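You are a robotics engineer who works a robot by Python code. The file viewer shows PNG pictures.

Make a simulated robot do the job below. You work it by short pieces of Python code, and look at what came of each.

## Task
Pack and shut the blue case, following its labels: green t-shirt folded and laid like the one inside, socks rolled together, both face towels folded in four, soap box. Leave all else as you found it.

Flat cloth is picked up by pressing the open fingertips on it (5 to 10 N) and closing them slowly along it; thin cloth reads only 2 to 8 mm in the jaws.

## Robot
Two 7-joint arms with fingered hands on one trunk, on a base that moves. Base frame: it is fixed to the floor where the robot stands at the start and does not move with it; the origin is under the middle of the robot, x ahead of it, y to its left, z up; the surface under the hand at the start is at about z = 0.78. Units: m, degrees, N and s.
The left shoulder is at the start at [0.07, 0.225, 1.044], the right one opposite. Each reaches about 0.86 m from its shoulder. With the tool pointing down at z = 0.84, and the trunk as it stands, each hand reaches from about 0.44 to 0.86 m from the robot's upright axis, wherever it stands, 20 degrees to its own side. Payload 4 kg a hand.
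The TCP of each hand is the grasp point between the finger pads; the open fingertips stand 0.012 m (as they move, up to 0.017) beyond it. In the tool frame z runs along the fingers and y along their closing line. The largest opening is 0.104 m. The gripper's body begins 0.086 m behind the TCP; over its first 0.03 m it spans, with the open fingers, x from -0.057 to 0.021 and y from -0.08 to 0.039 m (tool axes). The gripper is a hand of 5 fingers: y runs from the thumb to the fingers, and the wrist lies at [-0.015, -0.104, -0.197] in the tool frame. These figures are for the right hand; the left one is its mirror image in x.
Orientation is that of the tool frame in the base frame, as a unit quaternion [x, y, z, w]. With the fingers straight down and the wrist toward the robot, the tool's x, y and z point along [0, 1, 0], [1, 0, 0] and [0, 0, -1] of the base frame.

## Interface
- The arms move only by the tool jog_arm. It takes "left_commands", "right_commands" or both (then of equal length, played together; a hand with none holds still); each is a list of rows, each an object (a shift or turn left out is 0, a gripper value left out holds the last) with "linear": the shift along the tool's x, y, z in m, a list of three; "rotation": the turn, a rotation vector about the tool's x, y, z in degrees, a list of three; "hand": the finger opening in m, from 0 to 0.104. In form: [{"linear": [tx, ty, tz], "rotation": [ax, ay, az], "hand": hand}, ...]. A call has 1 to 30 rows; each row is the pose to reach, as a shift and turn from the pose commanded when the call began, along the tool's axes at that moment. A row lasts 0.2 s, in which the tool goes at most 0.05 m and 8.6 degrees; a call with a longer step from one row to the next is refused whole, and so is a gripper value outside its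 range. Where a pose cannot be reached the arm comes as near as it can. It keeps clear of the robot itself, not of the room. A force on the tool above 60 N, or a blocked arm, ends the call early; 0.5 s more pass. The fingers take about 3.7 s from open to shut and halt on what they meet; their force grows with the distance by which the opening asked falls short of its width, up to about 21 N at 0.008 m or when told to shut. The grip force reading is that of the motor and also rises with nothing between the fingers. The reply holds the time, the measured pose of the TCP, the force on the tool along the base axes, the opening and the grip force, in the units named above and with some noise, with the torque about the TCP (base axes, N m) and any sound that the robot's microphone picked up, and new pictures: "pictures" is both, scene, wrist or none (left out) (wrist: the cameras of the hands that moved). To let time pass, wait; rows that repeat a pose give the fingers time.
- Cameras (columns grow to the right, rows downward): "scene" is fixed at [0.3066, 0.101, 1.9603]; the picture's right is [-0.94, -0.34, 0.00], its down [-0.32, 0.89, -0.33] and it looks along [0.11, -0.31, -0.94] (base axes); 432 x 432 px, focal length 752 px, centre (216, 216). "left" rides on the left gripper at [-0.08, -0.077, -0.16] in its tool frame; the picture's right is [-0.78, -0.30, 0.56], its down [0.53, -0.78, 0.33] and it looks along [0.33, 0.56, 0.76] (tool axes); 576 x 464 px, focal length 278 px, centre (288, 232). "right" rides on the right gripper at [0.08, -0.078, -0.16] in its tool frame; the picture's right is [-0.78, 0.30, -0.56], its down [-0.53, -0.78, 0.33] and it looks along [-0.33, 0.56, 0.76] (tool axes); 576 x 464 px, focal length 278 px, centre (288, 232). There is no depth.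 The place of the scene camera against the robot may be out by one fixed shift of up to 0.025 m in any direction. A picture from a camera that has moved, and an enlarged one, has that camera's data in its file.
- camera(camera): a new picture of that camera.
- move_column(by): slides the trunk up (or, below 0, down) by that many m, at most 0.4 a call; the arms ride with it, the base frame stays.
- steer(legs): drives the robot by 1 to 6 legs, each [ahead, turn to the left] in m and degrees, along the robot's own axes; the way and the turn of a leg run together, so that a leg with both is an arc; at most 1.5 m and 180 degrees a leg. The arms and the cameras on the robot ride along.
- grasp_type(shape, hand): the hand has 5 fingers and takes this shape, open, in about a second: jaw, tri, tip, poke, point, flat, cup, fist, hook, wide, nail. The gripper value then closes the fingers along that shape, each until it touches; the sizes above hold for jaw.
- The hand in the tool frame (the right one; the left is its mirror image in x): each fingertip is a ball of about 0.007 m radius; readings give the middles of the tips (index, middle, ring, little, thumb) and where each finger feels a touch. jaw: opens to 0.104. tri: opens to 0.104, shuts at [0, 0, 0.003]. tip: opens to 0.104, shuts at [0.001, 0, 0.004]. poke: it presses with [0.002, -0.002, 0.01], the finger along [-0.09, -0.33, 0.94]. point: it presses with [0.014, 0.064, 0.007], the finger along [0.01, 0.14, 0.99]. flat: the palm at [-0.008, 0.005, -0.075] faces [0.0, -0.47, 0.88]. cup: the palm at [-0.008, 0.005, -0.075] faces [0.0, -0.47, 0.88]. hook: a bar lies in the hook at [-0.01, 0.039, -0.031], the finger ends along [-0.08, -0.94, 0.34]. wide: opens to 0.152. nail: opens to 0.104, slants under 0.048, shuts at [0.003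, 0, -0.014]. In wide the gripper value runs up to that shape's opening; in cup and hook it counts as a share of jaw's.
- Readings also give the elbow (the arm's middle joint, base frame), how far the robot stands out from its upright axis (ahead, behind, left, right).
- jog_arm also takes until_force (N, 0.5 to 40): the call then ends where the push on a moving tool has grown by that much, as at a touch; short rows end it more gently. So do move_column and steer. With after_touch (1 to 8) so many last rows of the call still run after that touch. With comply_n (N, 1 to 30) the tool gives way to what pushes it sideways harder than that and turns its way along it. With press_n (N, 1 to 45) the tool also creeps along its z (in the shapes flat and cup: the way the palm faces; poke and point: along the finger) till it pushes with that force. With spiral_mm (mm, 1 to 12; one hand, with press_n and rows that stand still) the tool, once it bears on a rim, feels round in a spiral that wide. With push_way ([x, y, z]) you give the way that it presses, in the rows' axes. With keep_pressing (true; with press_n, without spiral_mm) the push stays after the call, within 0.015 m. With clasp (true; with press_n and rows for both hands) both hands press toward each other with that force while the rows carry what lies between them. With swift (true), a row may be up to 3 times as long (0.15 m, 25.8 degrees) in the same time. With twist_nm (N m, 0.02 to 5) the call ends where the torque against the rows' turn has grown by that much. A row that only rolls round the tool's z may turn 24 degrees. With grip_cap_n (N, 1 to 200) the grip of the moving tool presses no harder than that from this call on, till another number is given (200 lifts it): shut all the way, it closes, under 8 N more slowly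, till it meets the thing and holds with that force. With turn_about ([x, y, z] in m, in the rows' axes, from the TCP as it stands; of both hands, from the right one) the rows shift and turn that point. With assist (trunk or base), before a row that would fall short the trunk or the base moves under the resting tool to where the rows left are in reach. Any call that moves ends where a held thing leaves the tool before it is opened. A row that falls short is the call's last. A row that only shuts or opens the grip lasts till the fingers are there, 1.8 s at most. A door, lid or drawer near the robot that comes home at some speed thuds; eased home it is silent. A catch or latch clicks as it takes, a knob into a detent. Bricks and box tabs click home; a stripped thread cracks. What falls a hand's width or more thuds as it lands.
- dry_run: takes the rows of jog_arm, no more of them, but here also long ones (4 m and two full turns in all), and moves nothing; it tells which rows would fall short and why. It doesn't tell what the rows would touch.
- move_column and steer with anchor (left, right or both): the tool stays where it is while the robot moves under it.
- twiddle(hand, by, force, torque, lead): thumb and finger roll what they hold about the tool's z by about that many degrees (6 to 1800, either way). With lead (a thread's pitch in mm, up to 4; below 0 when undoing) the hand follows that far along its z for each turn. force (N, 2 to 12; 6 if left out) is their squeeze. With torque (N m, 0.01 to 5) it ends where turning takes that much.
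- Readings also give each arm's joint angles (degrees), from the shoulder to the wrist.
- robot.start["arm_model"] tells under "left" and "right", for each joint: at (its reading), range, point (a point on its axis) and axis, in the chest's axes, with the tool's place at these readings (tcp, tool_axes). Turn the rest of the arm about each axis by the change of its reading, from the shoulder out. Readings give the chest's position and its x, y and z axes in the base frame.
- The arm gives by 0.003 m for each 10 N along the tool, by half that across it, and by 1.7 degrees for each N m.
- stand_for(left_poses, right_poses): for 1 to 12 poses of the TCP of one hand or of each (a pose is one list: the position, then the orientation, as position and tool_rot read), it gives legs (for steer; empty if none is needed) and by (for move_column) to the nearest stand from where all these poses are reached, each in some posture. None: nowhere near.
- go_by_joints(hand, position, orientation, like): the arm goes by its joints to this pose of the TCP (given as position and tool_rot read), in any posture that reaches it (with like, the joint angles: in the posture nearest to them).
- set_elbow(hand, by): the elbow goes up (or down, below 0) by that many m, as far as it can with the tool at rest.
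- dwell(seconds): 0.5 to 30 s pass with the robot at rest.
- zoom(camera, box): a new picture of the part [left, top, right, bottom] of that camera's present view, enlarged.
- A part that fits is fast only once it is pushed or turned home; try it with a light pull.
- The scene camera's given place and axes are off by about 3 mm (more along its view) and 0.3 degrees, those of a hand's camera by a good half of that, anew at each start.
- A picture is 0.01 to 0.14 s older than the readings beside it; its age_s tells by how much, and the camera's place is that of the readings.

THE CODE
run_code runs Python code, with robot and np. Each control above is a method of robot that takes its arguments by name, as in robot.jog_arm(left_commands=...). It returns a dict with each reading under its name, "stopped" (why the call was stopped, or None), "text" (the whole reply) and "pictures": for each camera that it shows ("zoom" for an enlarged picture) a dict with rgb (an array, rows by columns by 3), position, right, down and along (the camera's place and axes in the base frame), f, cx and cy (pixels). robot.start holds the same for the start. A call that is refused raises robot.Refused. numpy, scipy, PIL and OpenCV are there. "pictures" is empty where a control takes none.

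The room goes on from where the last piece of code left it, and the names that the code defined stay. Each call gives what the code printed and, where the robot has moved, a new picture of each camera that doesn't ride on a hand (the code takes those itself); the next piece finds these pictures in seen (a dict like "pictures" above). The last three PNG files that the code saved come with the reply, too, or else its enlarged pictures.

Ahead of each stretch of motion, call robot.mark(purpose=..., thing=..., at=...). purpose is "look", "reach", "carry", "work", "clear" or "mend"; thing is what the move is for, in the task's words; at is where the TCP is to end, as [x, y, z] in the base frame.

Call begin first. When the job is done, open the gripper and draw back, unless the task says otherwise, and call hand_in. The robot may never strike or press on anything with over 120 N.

Request:
begin()

```text
The code runs in /workdir/runs/start0.
t: 0.0
left_position: [0.5719, 0.0499, 1.0151]
left_tool_rot: [0.708, 0.706, 0.0, 0.0]
left_force: [0.0, 0.0, 0.0]
left_torque: [0.0, 0.0, 0.0]
left_grip_width: 0.1036
left_finger_force: 0.0
left_shape: jaw
left_fingertips: [[-0.0062, 0.0576, 0.0031], [0.011, 0.0595, 0.0037], [0.0281, 0.06, 0.0003], [0.0428, 0.0566, -0.0188], [-0.0002, -0.0582, 0.0023]]
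left_joint angles: [99.9, 23.7, -72.8, 95.4, 65.8, -97.3, 66.3]
left_elbow: [0.374, 0.34, 1.103]
right_position: [0.4417, -0.421, 0.9496]
right_tool_rot: [0.707, 0.707, -0.001, -0.001]
right_force: [0.0, 0.0, 0.0]
right_torque: [0.0, 0.0, 0.0]
right_grip_width: 0.1036
right_finger_force: 0.0
right_shape: jaw
right_fingertips: [[0.0063, 0.0582, 0.0025], [-0.0109, 0.059, 0.0037], [-0.0277, 0.0589, -0.0007], [-0.0437, 0.057, -0.0189], [-0.0001, -0.0592, 0.0023]]
right_joint angles: [17.1, 119.7, -16.9, 119.8, 100.3, -43.9, 26.3]
right_elbow: [0.042, -0.514, 1.201]
trunk travel left (down, up): [-0.539, 0.401]
robot x, y, heading: [-0.0028, -0.0034, 0.0]
stands out: [0.65, 0.27, 0.41, 0.59]
chest position: [0.0002, 0.0, 1.044]
chest axes: [[1.0, 0.0, -0.0001], [0.0, 1.0, 0.0001], [0.0001, -0.0001, 1.0]]
at 0 s; pictures: scene
```

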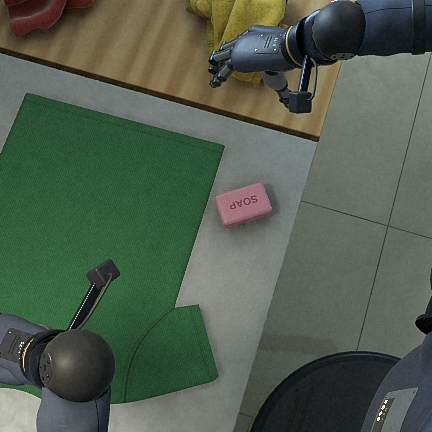

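```python
from PIL import Image
import json
print(robot.start.keys())
print(robot.start['arm_model'])
def save(p,name):
    Image.fromarray(p['rgb']).save(name)
for c in ['scene','left','right']:
    r=robot.camera(camera=c)
    p=r['pictures'][c]
    print(c,{k:v for k,v in p.items() if k!='rgb'})
    im=Image.fromarray(p['rgb']); im=im.resize((im.width*2,im.height*2),Image.LANCZOS); im.save(c+'.png')
```

```text
dict_keys(['stopped', 'text', 't', 'left_position', 'left_tool_rot', 'left_force', 'left_torque', 'left_grip_width', 'left_finger_force', 'left_shape', 'left_fingertips', 'left_joint angles', 'left_elbow', 'right_position', 'right_tool_rot', 'right_force', 'right_torque', 'right_grip_width', 'right_finger_force', 'right_shape', 'right_fingertips', 'right_joint angles', 'right_elbow', 'trunk travel left (down, up)', 'robot x, y, heading', 'stands out', 'chest position', 'chest axes', 'pictures', 'arm_model'])
{'left': {'at': [99.88, 23.74, -72.79, 95.45, 65.81, -97.29, 66.32], 'range': [[-66.0, 170.0], [-23.0, 147.0], [-147.0, 147.0], [2.0, 144.0], [-164.0, 164.0], [-115.0, 115.0], [-172.0, 172.0]], 'point': [[0.0699, 0.1551, 0.0001], [0.0699, 0.2251, 0.0], [0.1591, 0.265, 0.0156], [0.374, 0.3405, 0.0591], [0.4165, 0.2567, 0.0967], [0.4673, 0.0652, 0.1686], [0.5004, 0.0652, 0.1247]], 'axis': [[0.0, -1.0, 0.0001], [-0.1718, 0.0001, 0.9851], [-0.9018, -0.4026, -0.1572], [0.2815, -0.271, -0.9205], [-0.241, 0.9086, -0.3412], [-0.732, -0.401, -0.5508], [-0.6015, 0.0007, 0.7988]], 'slides': [False, False, False, False, False, False, False], 'tcp': [0.5716, 0.0501, -0.0286], 'tool_axes': [[0.001, 1.0, -0.0002], [1.0, -0.001, -0.0004], [-0.0004, -0.0002, -1.0]]}, 'right': {'at': [17.05, 119.72, -16.93, 119.82, 100.34, -43.95, 26.26], 'range': [[-66.0, 170.0], [-23.0, 147.0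], [-147.0, 147.0], [2.0, 144.0], [-164.0, 164.0], [-115.0, 115.0], [-172.0, 172.0]], 'point': [[0.0699, -0.1549, 0.0001], [0.0699, -0.2249, 0.0001], [0.0555, -0.3108, 0.047], [0.0416, -0.5143, 0.1573], [0.1412, -0.5004, 0.1459], [0.3373, -0.4358, 0.1033], [0.3703, -0.4358, 0.0593]], 'axis': [[0.0, -1.0, 0.0001], [-0.956, 0.0, -0.2934], [-0.1454, -0.8684, 0.474], [0.0346, 0.4743, 0.8797], [0.9302, 0.3067, -0.202], [0.3534, -0.897, 0.2657], [0.6005, -0.0003, -0.7996]], 'slides': [False, False, False, False, False, False, False], 'tcp': [0.4414, -0.4208, -0.0941], 'tool_axes': [[0.0004, 1.0, 0.0], [1.0, -0.0004, -0.0016], [-0.0016, 0.0, -1.0]]}}
scene {'position': array([0.3066, 0.101 , 1.9603]), 'right': array([-0.939, -0.344,  0.   ]), 'down': array([-0.3247,  0.8863, -0.3303]), 'along': array([ 0.1136, -0.3101, -0.9439]), 'f': 752.2, 'cx': 216.0, 'cy': 216.0, 'age_s': 0.08}
left {'position': array([ 0.4941, -0.0303,  1.1752]), 'right': array([-0.2965, -0.7764, -0.5563]), 'down': array([-0.7777,  0.5343, -0.3312]), 'along': array([ 0.5543,  0.3344, -0.7622]), 'f': 278.5, 'cx': 288.0, 'cy': 232.0, 'age_s': 0.035}
right {'position': array([ 0.3641, -0.341 ,  1.1093]), 'right': array([ 0.2987, -0.7759,  0.5557]), 'down': array([-0.7773, -0.5356, -0.3302]), 'along': array([ 0.5538, -0.3332, -0.763 ]), 'f': 278.5, 'cx': 288.0, 'cy': 232.0, 'age_s': 0.03}
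at 0 s; pictures: scene.png, left.png, right.png
```

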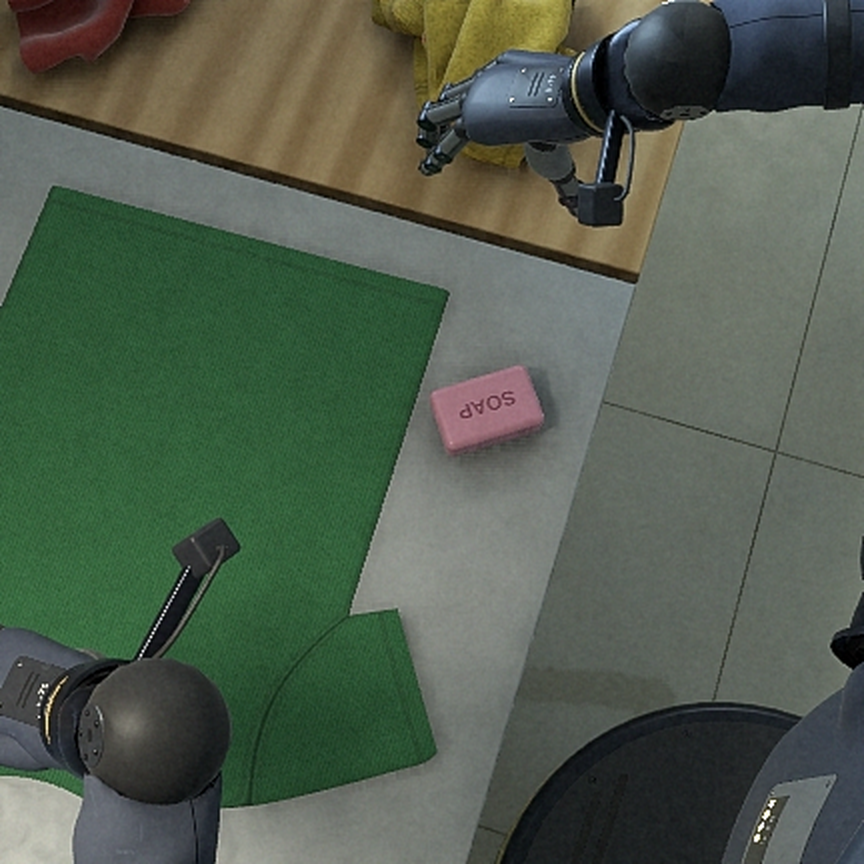

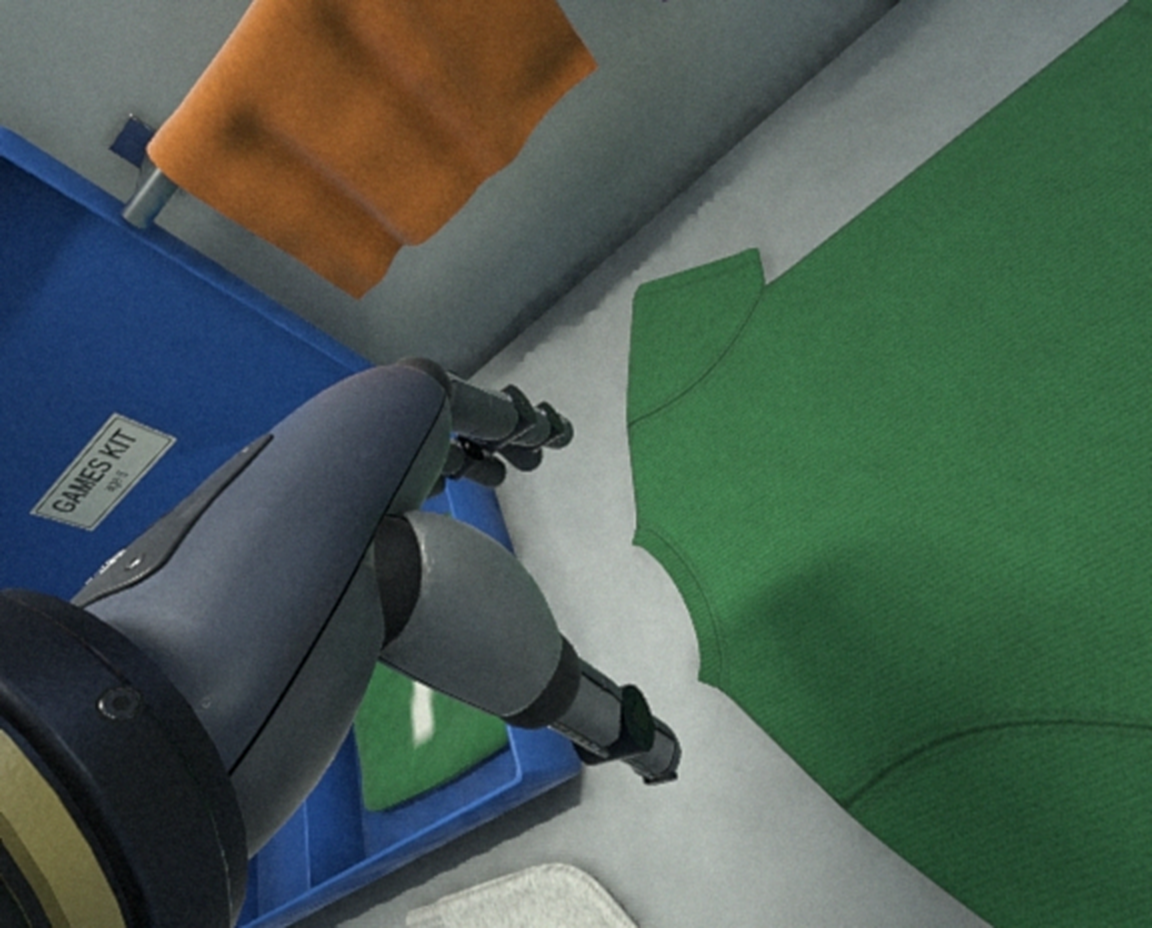

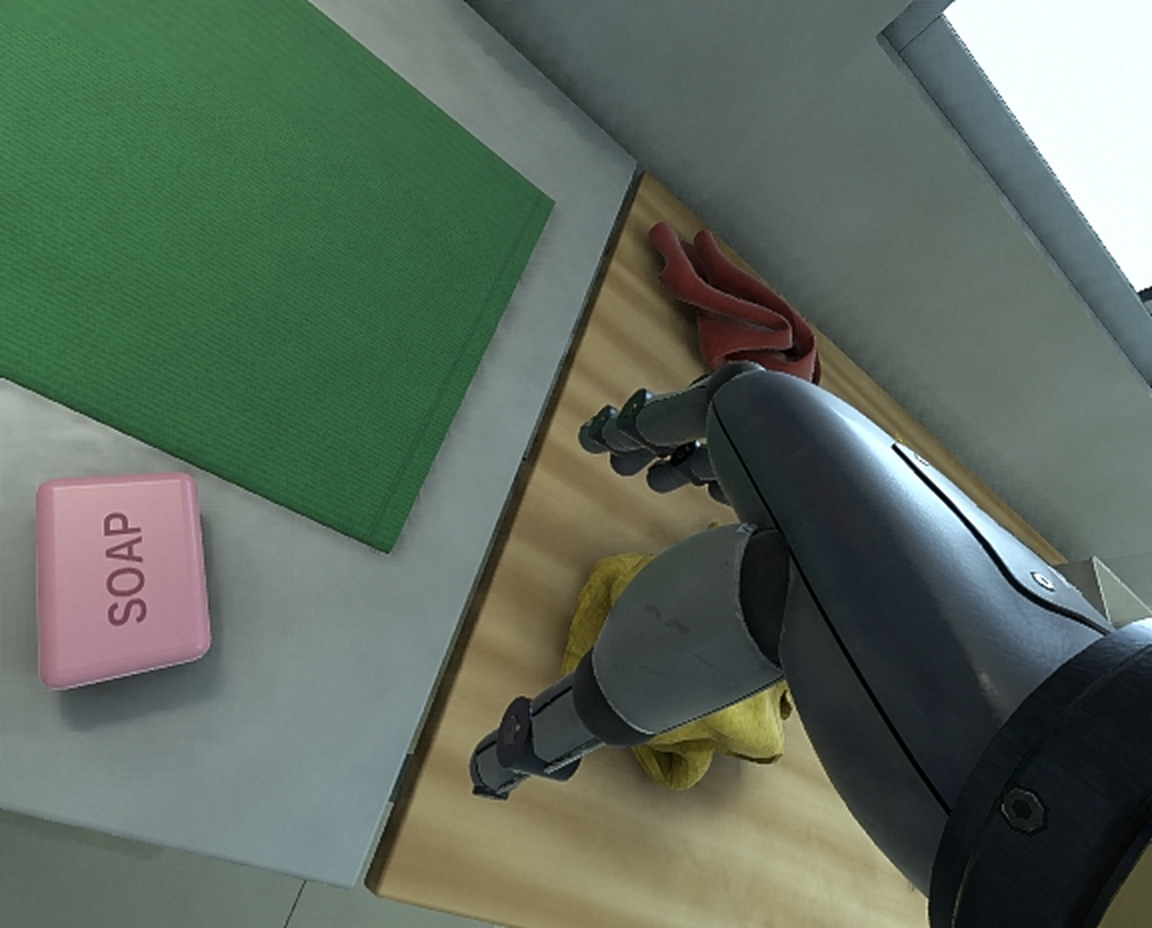

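```python
import cv2
from scipy.spatial.transform import Rotation as Rot
from PIL import ImageDraw
def proj(p,P):
    P=np.asarray(P,float); d=P-p['position']
    z=d@p['along']
    return np.stack([p['cx']+p['f']*(d@p['right'])/z, p['cy']+p['f']*(d@p['down'])/z],-1), z
def ray(p,u,v):
    d=p['along']+(u-p['cx'])/p['f']*p['right']+(v-p['cy'])/p['f']*p['down']
    return d/np.linalg.norm(d)
def hit(p,u,v,z=0.78):
    d=ray(p,u,v); t=(z-p['position'][2])/d[2]
    return p['position']+t*d
def ortho(p,x0,x1,y0,y1,z=0.78,res=0.0015,name=None,grid=0.1):
    # image: up = +x, left = +y
    xs=np.arange(x1,x0,-res); ys=np.arange(y1,y0,-res)
    X,Y=np.meshgrid(xs,ys,indexing='ij')
    P=np.stack([X,Y,np.full_like(X,z)],-1)
    uv,zz=proj(p,P)
    uv[zz<=0.02]=-100
    im=cv2.remap(p['rgb'],(uv[...,0]-0.5).astype(np.float32),(uv[...,1]-0.5).astype(np.float32),cv2.INTER_CUBIC)
    I=Image.fromarray(im); D=ImageDraw.Draw(I,'RGBA')
    if grid:
        for x in np.arange(np.ceil(x0/grid)*grid,x1,grid):
            r=(x1-x)/res; D.line([(0,r),(I.width,r)],fill=(255,255,0,70)); D.text((2,r),f'{x:.2f}',fill=(255,255,0,255))
        for y in np.arange(np.ceil(y0/grid)*grid,y1,grid):
            c=(y1-y)/res; D.line([(c,0),(c,I.height)],fill=(255,255,0,70)); D.text((c+2,2),f'{y:.2f}',fill=(255,255,0,255))
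    if name: I.save(name)
    return I
def cam(c):
    return robot.camera(camera=c)['pictures'][c]
S0=cam('scene');L0=cam('left');R0=cam('right')
ortho(S0,0.0,1.2,-0.8,0.4,name='a.png');
ortho(L0,0.1,1.3,-0.5,1.2,name='b.png');
ortho(R0,0.1,1.3,-1.3,0.4,name='c.png');
```

```text
at 0 s; pictures: a.png, b.png, c.png
```

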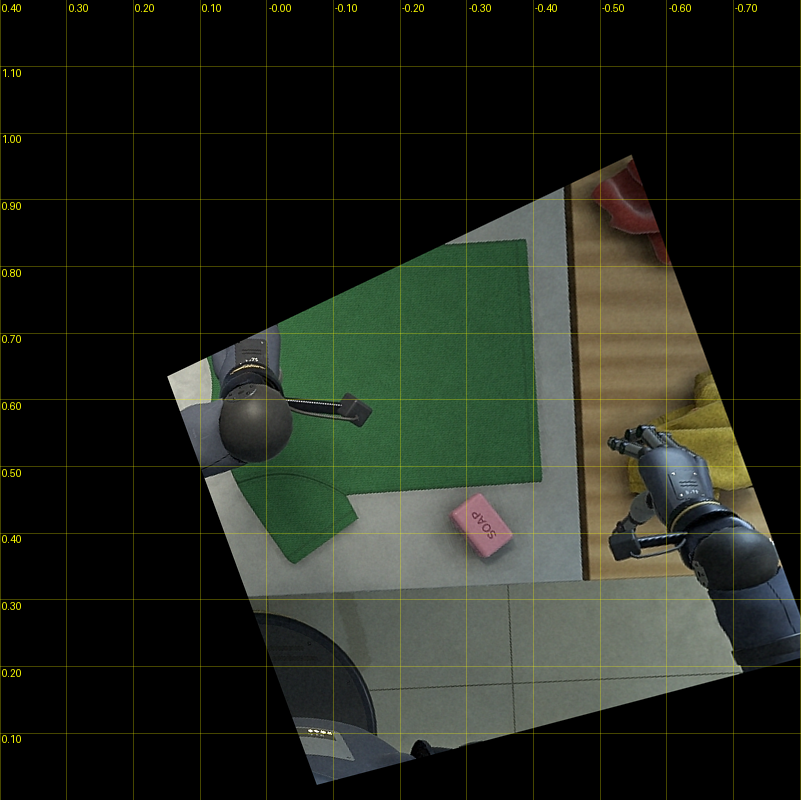

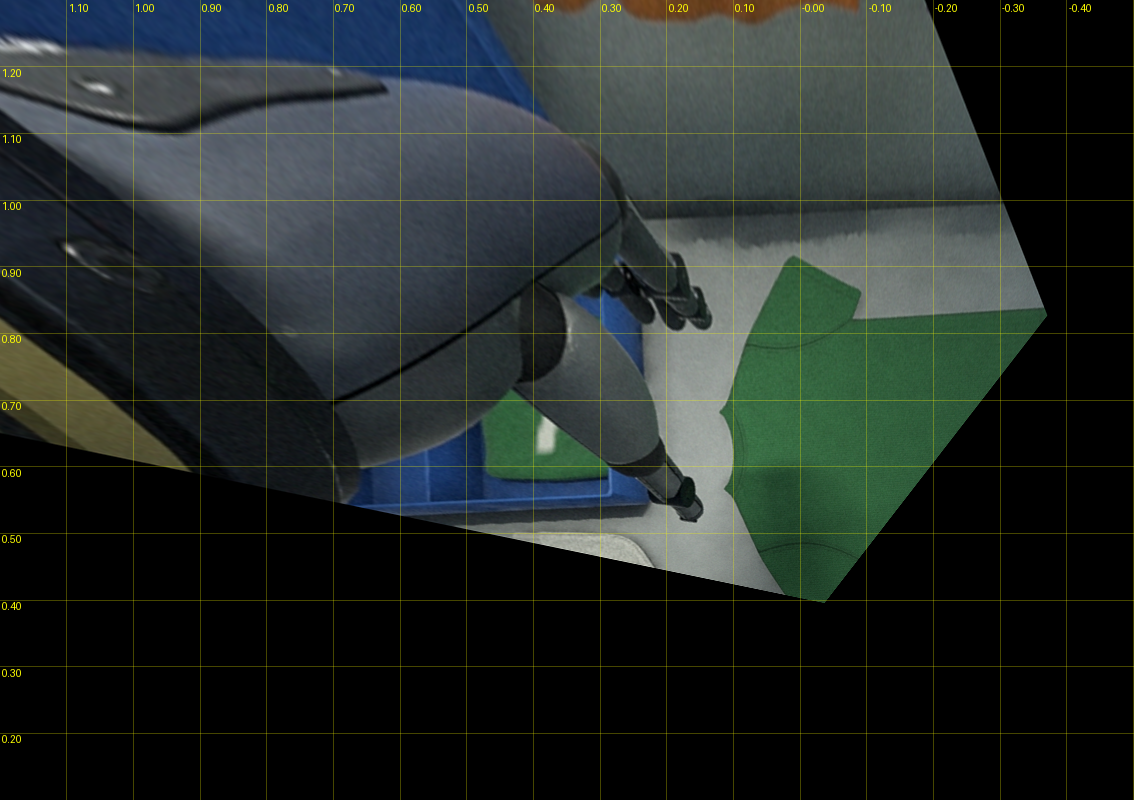

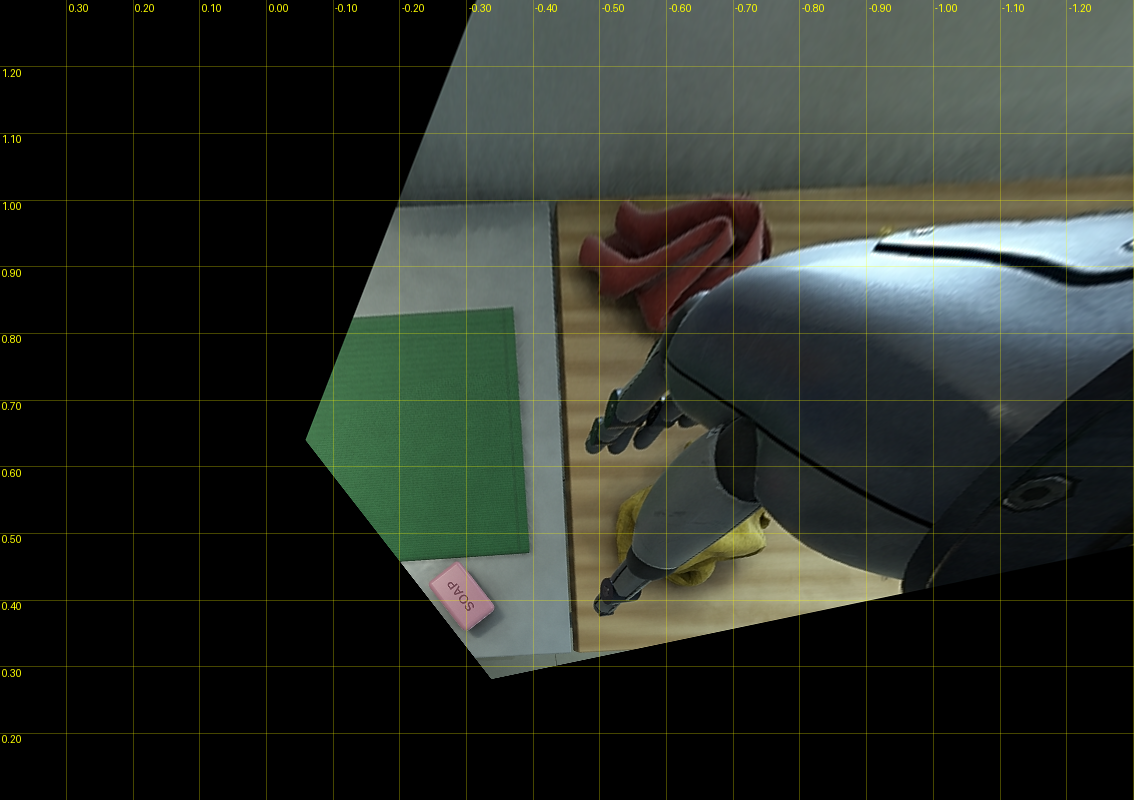

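```python
def zoom(c,box,name):
    r=robot.zoom(camera=c,box=box); p=r['pictures']['zoom']; save(p,name); print(p['rgb'].shape); return p
z1=zoom('left',[0,150,150,320],'a.png')
z2=zoom('left',[100,290,340,464],'b.png')
z3=zoom('right',[280,80,576,400],'c.png')
```

```text
(464, 576, 3)
(464, 576, 3)
(464, 576, 3)
at 0 s; pictures: a.png, b.png, c.png
```

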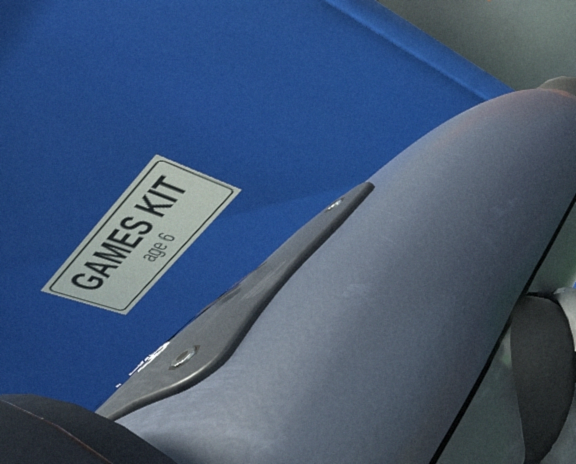

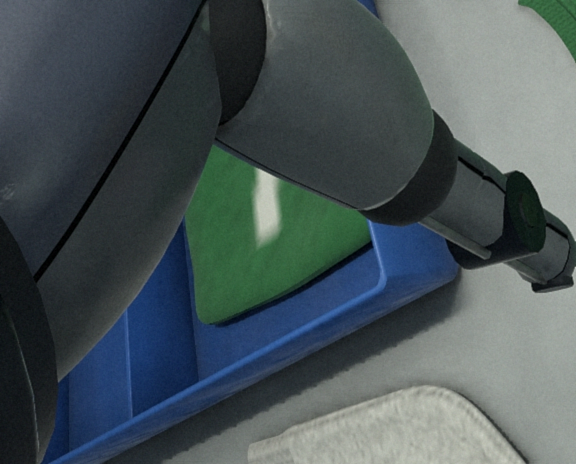

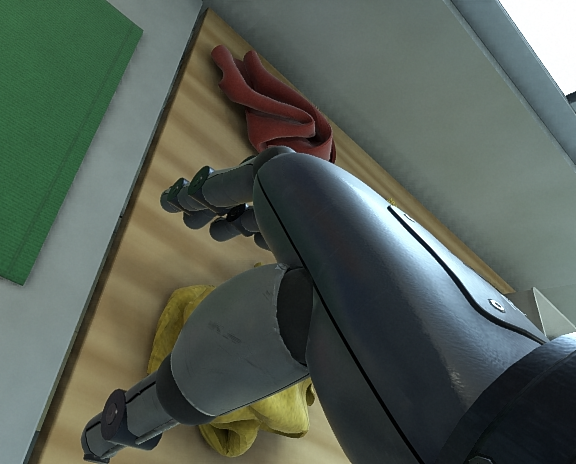

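```python
from scipy.spatial.transform import Slerp
from scipy.interpolate import CubicSpline, PchipInterpolator
ST=dict(robot.start)
def upd(r):
    for k,v in r.items():
        if k not in('pictures','text'): ST[k]=v
    return r
def pose(h):
    return np.array(ST[h+'_position'],float), Rot.from_quat(ST[h+'_tool_rot'])
RD=Rot.from_matrix(np.array([[0,1,0],[1,0,0],[0,0,-1]],float).T)
def ori(yaw=0,pitch=0,roll=0):
    # yaw about base z; pitch>0: fingers point forward (away from wrist); roll about the heading axis
    return Rot.from_euler('z',yaw,degrees=True)*Rot.from_euler('y',-pitch,degrees=True)*Rot.from_euler('x',roll,degrees=True)*RD
def torows(h,poses,start=None):
    p0,r0=start if start else pose(h)
    rows=[]
    for q in poses:
        p,r=q[0],q[1]
        row={'linear':[float(a) for a in r0.inv().apply(np.array(p)-p0)],'rotation':[float(a) for a in (r0.inv()*r).as_rotvec(degrees=True)]}
        if len(q)>2 and q[2] is not None: row['hand']=float(q[2])
        rows.append(row)
    return rows
def path(h,wps,step=0.04,astep=7.5,n=None,start=None,ease=True):
    # wps: list of (pos,rot[,hand]); smooth curve through them
    p0,r0=start if start else pose(h)
    P=[p0]+[np.array(w[0],float) for w in wps]; R=[r0]+[w[1] for w in wps]
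    H=[None]+[w[2] if len(w)>2 else None for w in wps]
    d=[max(np.linalg.norm(P[i+1]-P[i])/step,np.degrees((R[i].inv()*R[i+1]).magnitude())/astep,0.05) for i in range(len(P)-1)]
    s=np.r_[0,np.cumsum(d)]
    f=PchipInterpolator(s,np.array(P)) if len(P)>2 else (lambda t: P[0]+(P[1]-P[0])*t/s[-1])
    sl=Slerp(s,Rot.concatenate(R))
    N=n or max(1,int(np.ceil(s[-1]+(1 if ease and s[-1]>3 else 0))))
    while True:
        u=np.arange(1,N+1)/N
        if ease and N>4:
            a=min(0.25,1.5/N); v=1/(1-a)
            u=np.where(u<a,v*u*u/(2*a),np.where(u>1-a,1-v*(1-u)**2/(2*a),v*(u-a/2)))
        t=np.clip(u*s[-1],0,s[-1])
        out=[(np.array(f(x)),sl(x),H[min(len(H)-1,max(1,int(np.searchsorted(s,x-1e-9))))]) for x in t]
        pp=[p0]+[o[0] for o in out]; rr=[r0]+[o[1] for o in out]
        ok=all(np.linalg.norm(pp[i+1]-pp[i])<0.049 and np.degrees((rr[i].inv()*rr[i+1]).magnitude())<8.4 for i in range(N))
        if ok or n: return out
        N+=1
def brief(r,hs=('left','right')):
    print('t',r.get('t'),'stopped:',r.get('stopped'))
    for h in hs:
        p,R=pose(h); y=R.apply([0,1,0]); z=R.apply([0,0,1])
        print(' ',h,np.round(p,4),'y',np.round(y,2),'z',np.round(z,2),'F',ST[h+'_force'],'w',ST[h+'_grip_width'],'gf',ST[h+'_finger_force'],'J',ST[h+'_joint angles'],'elb',ST[h+'_elbow'])
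    known=('t:','left_','right_','trunk travel','robot x','stands out','chest')
    ex=[l for l in r['text'].split('\n') if l and not l.startswith(known)]
    ex+=[l for l in r['text'].split('\n') if 'touch' in l and l.startswith(known)]
    if ex: print('  ',' | '.join(ex))
def play(L=None,R=None,quiet=False,**kw):
    a={}
    if L is not None and R is not None:
        n=max(len(L),len(R)); L=L+[L[-1]]*(n-len(L)); R=R+[R[-1]]*(n-len(R))
    n=len(L if L is not None else R)
    chunks=int(np.ceil(n/30)); size=int(np.ceil(n/chunks))
    for i in range(0,n,size):
        a={}
        if L is not None: a['left_commands']=torows('left',L[i:i+size])
        if R is not None: a['right_commands']=torows('right',R[i:i+size])
        r=upd(robot.jog_arm(**a,**kw))
        if r['stopped']: break
    if not quiet: brief(r,[h for h,x in(('left',L),('right',R)) if x is not None])
    return r
def go(h,wps,step=0.04,astep=7.5,**kw):
    P=path(h,wps,step,astep)
    return play(**{('L' if h=='left' else 'R'):P},**kw)
def dry(h,poses):
    r=robot.dry_run(**{h+'_commands':torows(h,poses)}); print(r['text']); return r
dry('left',path('left',[([0.50,0.55,1.17],ori(25))]))
dry('left',path('left',[([0.50,0.55,1.17],ori(25)),([0.42,0.72,1.17],ori(60))]))
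```

```text
every row is in reach
left fingertips at the last pose, as now bent (base frame): [[0.554, 0.569, 1.167], [0.548, 0.585, 1.166], [0.542, 0.601, 1.17], [0.532, 0.613, 1.189], [0.446, 0.525, 1.168]]
every row is in reach
left fingertips at the last pose, as now bent (base frame): [[0.453, 0.767, 1.167], [0.439, 0.777, 1.166], [0.424, 0.786, 1.17], [0.41, 0.791, 1.189], [0.389, 0.669, 1.168]]
at 0 s; pictures: scene
```

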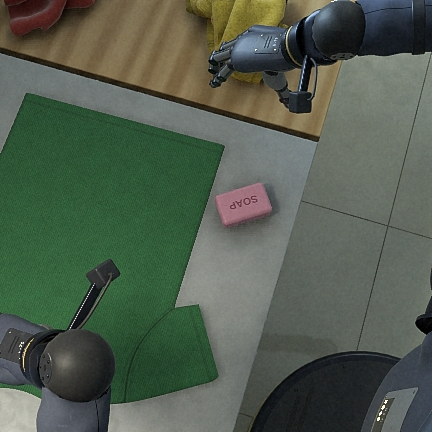

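```python
robot.mark(purpose='look',thing='blue case and its labels',at=[0.50,0.58,1.15])
r=go('left',[([0.50,0.58,1.15],ori(35))])
L1=cam('left'); S1=cam('scene')
def big(p,name,k=2):
    im=Image.fromarray(p['rgb']); im.resize((im.width*k,im.height*k),Image.LANCZOS).save(name)
big(L1,'a.png')
ortho(L1,0.1,1.2,-0.1,1.4,name='b.png');
```

```text
t 3.5 stopped: None
  left [0.4994 0.5797 1.1499] y [0.82 0.57 0.  ] z [ 0. -0. -1.] F [-2.4, 0.0, -0.9] w 0.1036 gf 0.1 J [116.0, 66.9, -65.6, 70.3, 60.2, -106.6, 24.7] elb [0.198, 0.521, 1.115]
   left joints allow a turn about the tool's z of: [70.0, -80.0]
at 4 s; pictures: scene, a.png, b.png
```

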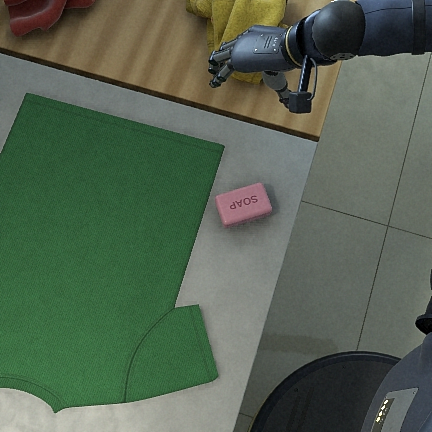

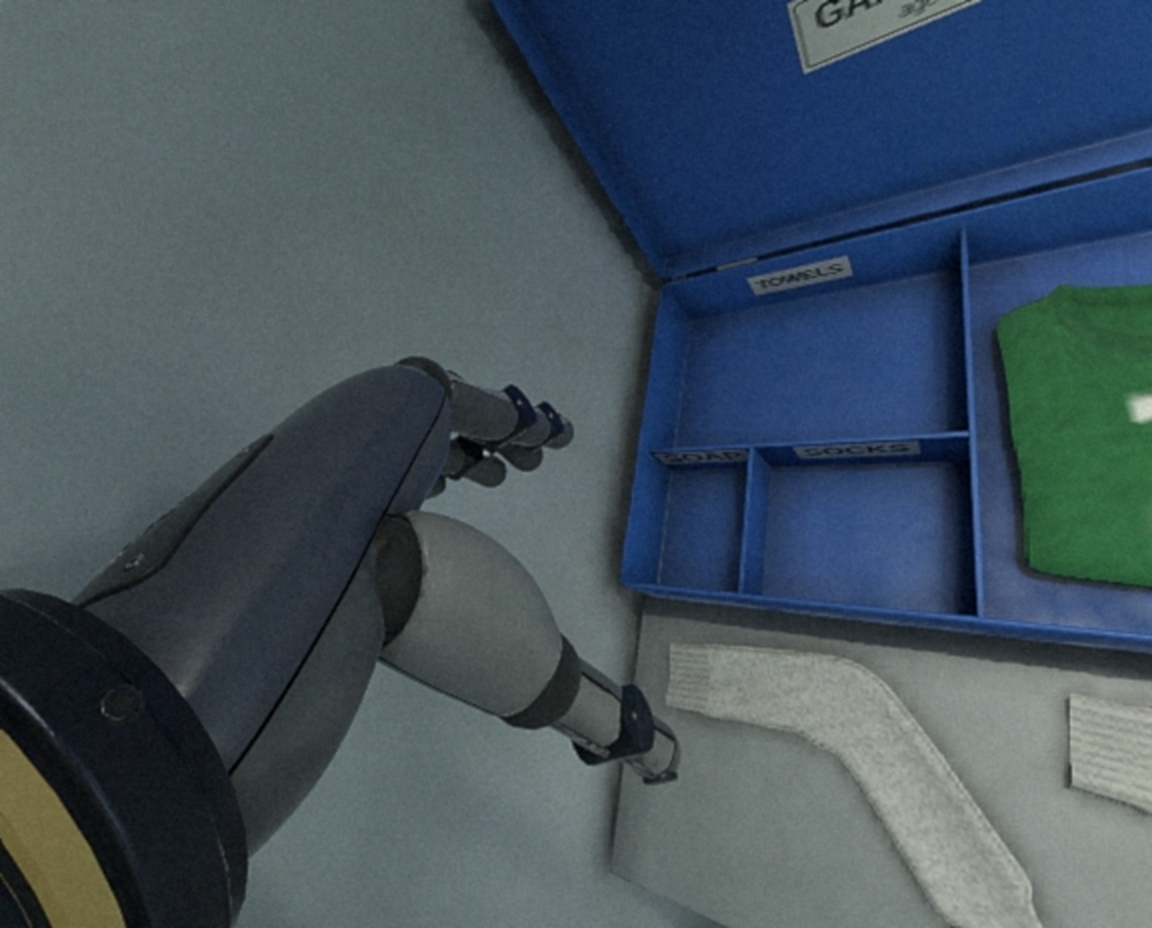

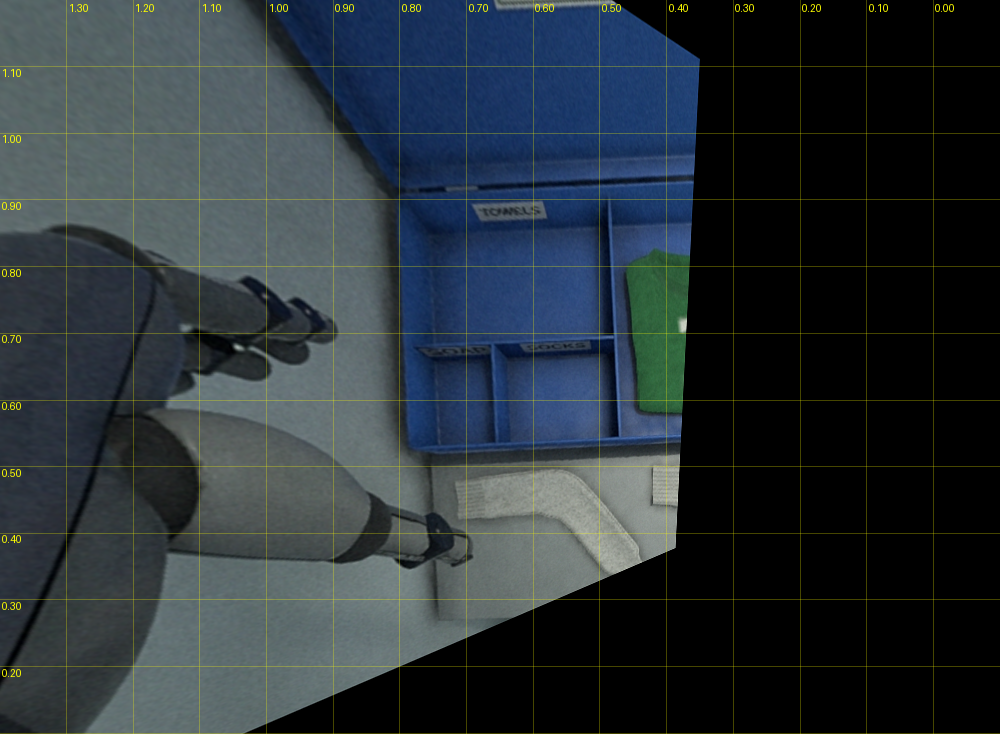

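```python
z1=zoom('left',[300,90,576,320],'a.png')
z2=zoom('left',[300,270,576,464],'b.png')
z3=zoom('left',[456,110,576,310],'c.png')
for n in 'abc':
    im=Image.open(n+'.png'); im.resize((im.width*2,im.height*2),Image.LANCZOS).save(n+'.png')
print({k:v for k,v in z1.items() if k!='rgb'})
print({k:v for k,v in L1.items() if k!='rgb'})
```

```text
(464, 576, 3)
(464, 576, 3)
(464, 576, 3)
{'position': array([0.4809, 0.4701, 1.3103]), 'right': array([ 0.2031, -0.8073, -0.5542]), 'down': array([-0.9428, -0.0084, -0.3333]), 'along': array([ 0.2645,  0.5901, -0.7628]), 'f': 561.8, 'cx': -5.0, 'cy': 286.5, 'age_s': 0.039}
{'position': array([0.4809, 0.4701, 1.3103]), 'right': array([ 0.2031, -0.8073, -0.5542]), 'down': array([-0.9428, -0.0084, -0.3333]), 'along': array([ 0.2645,  0.5901, -0.7628]), 'f': 278.5, 'cx': 288.0, 'cy': 232.0, 'age_s': 0.039}
at 4 s; pictures: a.png, b.png, c.png
```

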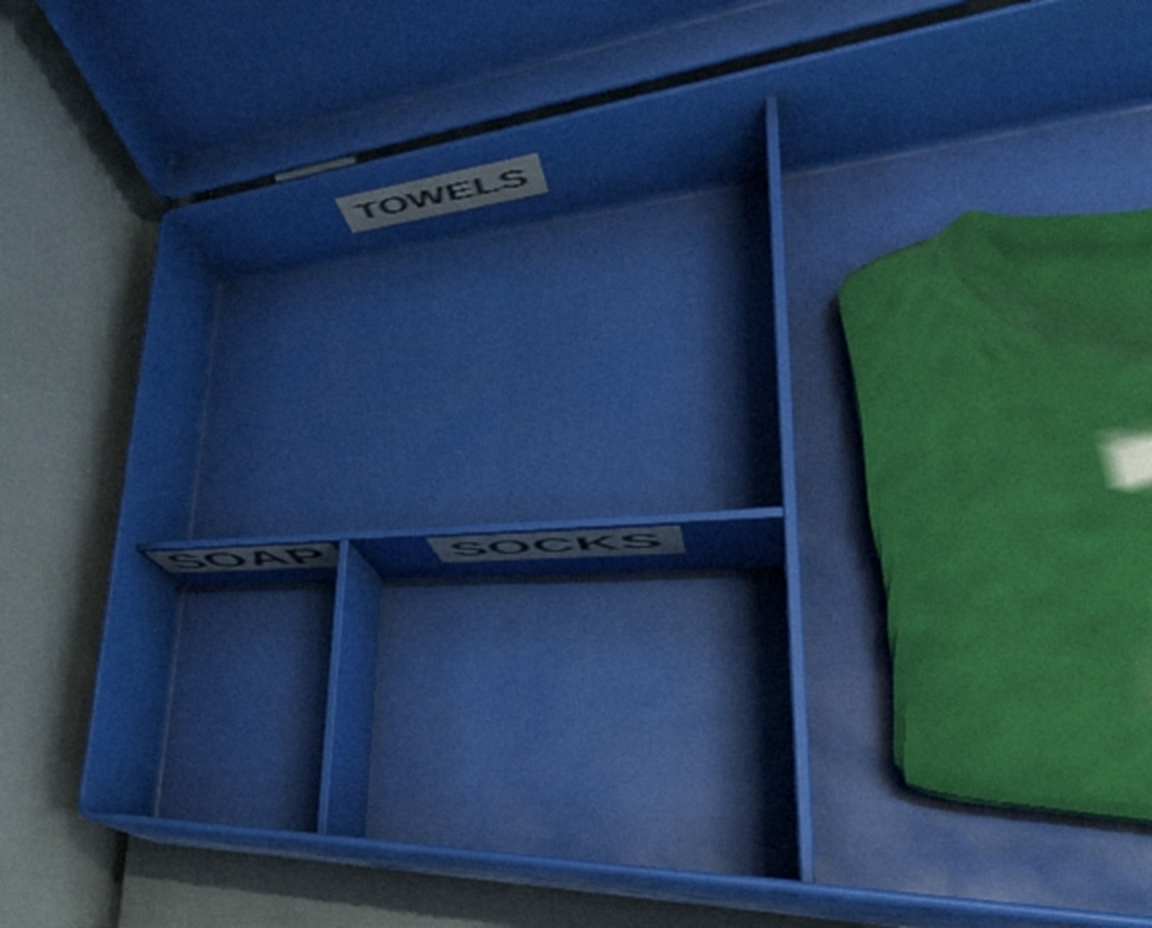

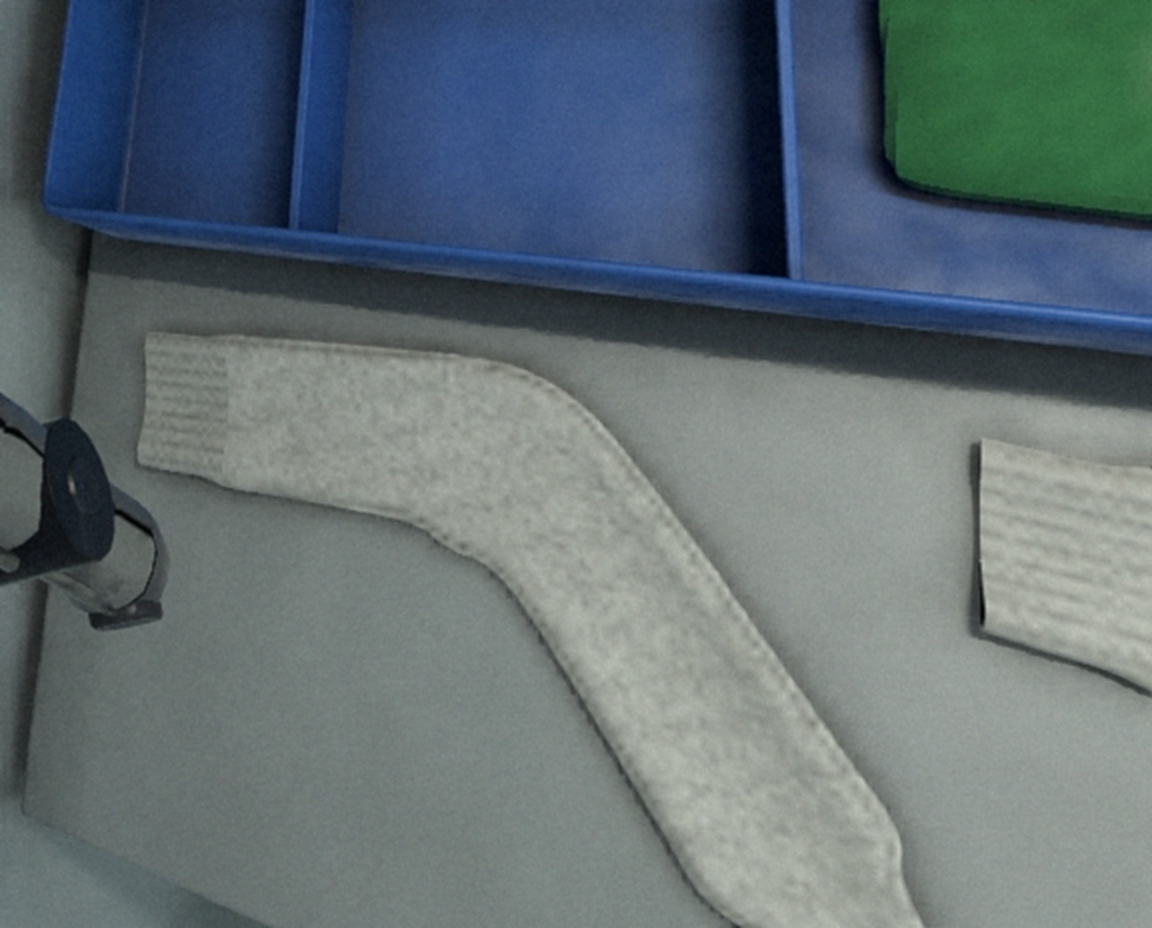

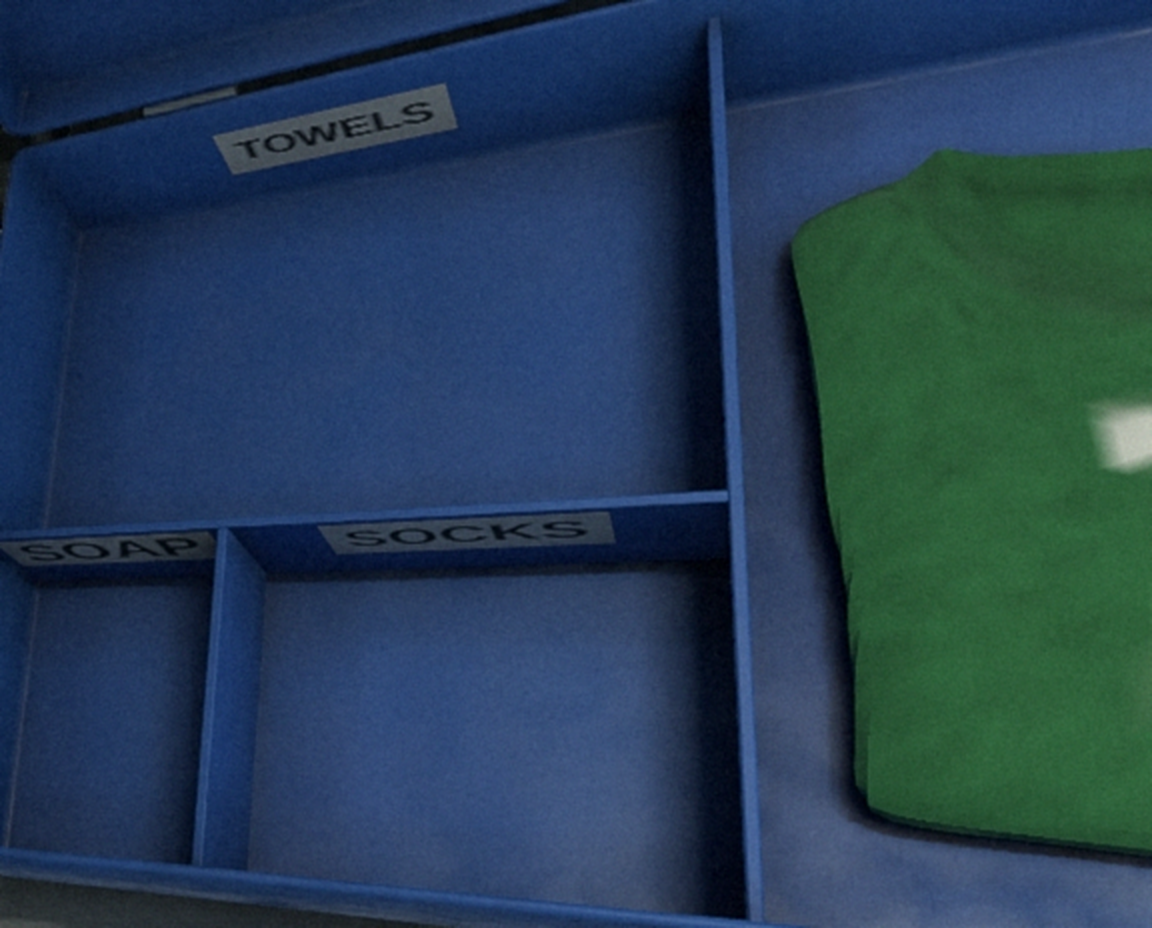

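```python
def zoom(c,box,name,k=2):
    r=robot.zoom(camera=c,box=box); p=r['pictures']['zoom']; big(p,name,k); return p
z1=zoom('scene',[180,0,300,100],'a.png')
z2=zoom('right',[310,95,430,205],'b.png')
z3=zoom('right',[270,250,420,410],'c.png')
```

```text
at 4 s; pictures: a.png, b.png, c.png
```

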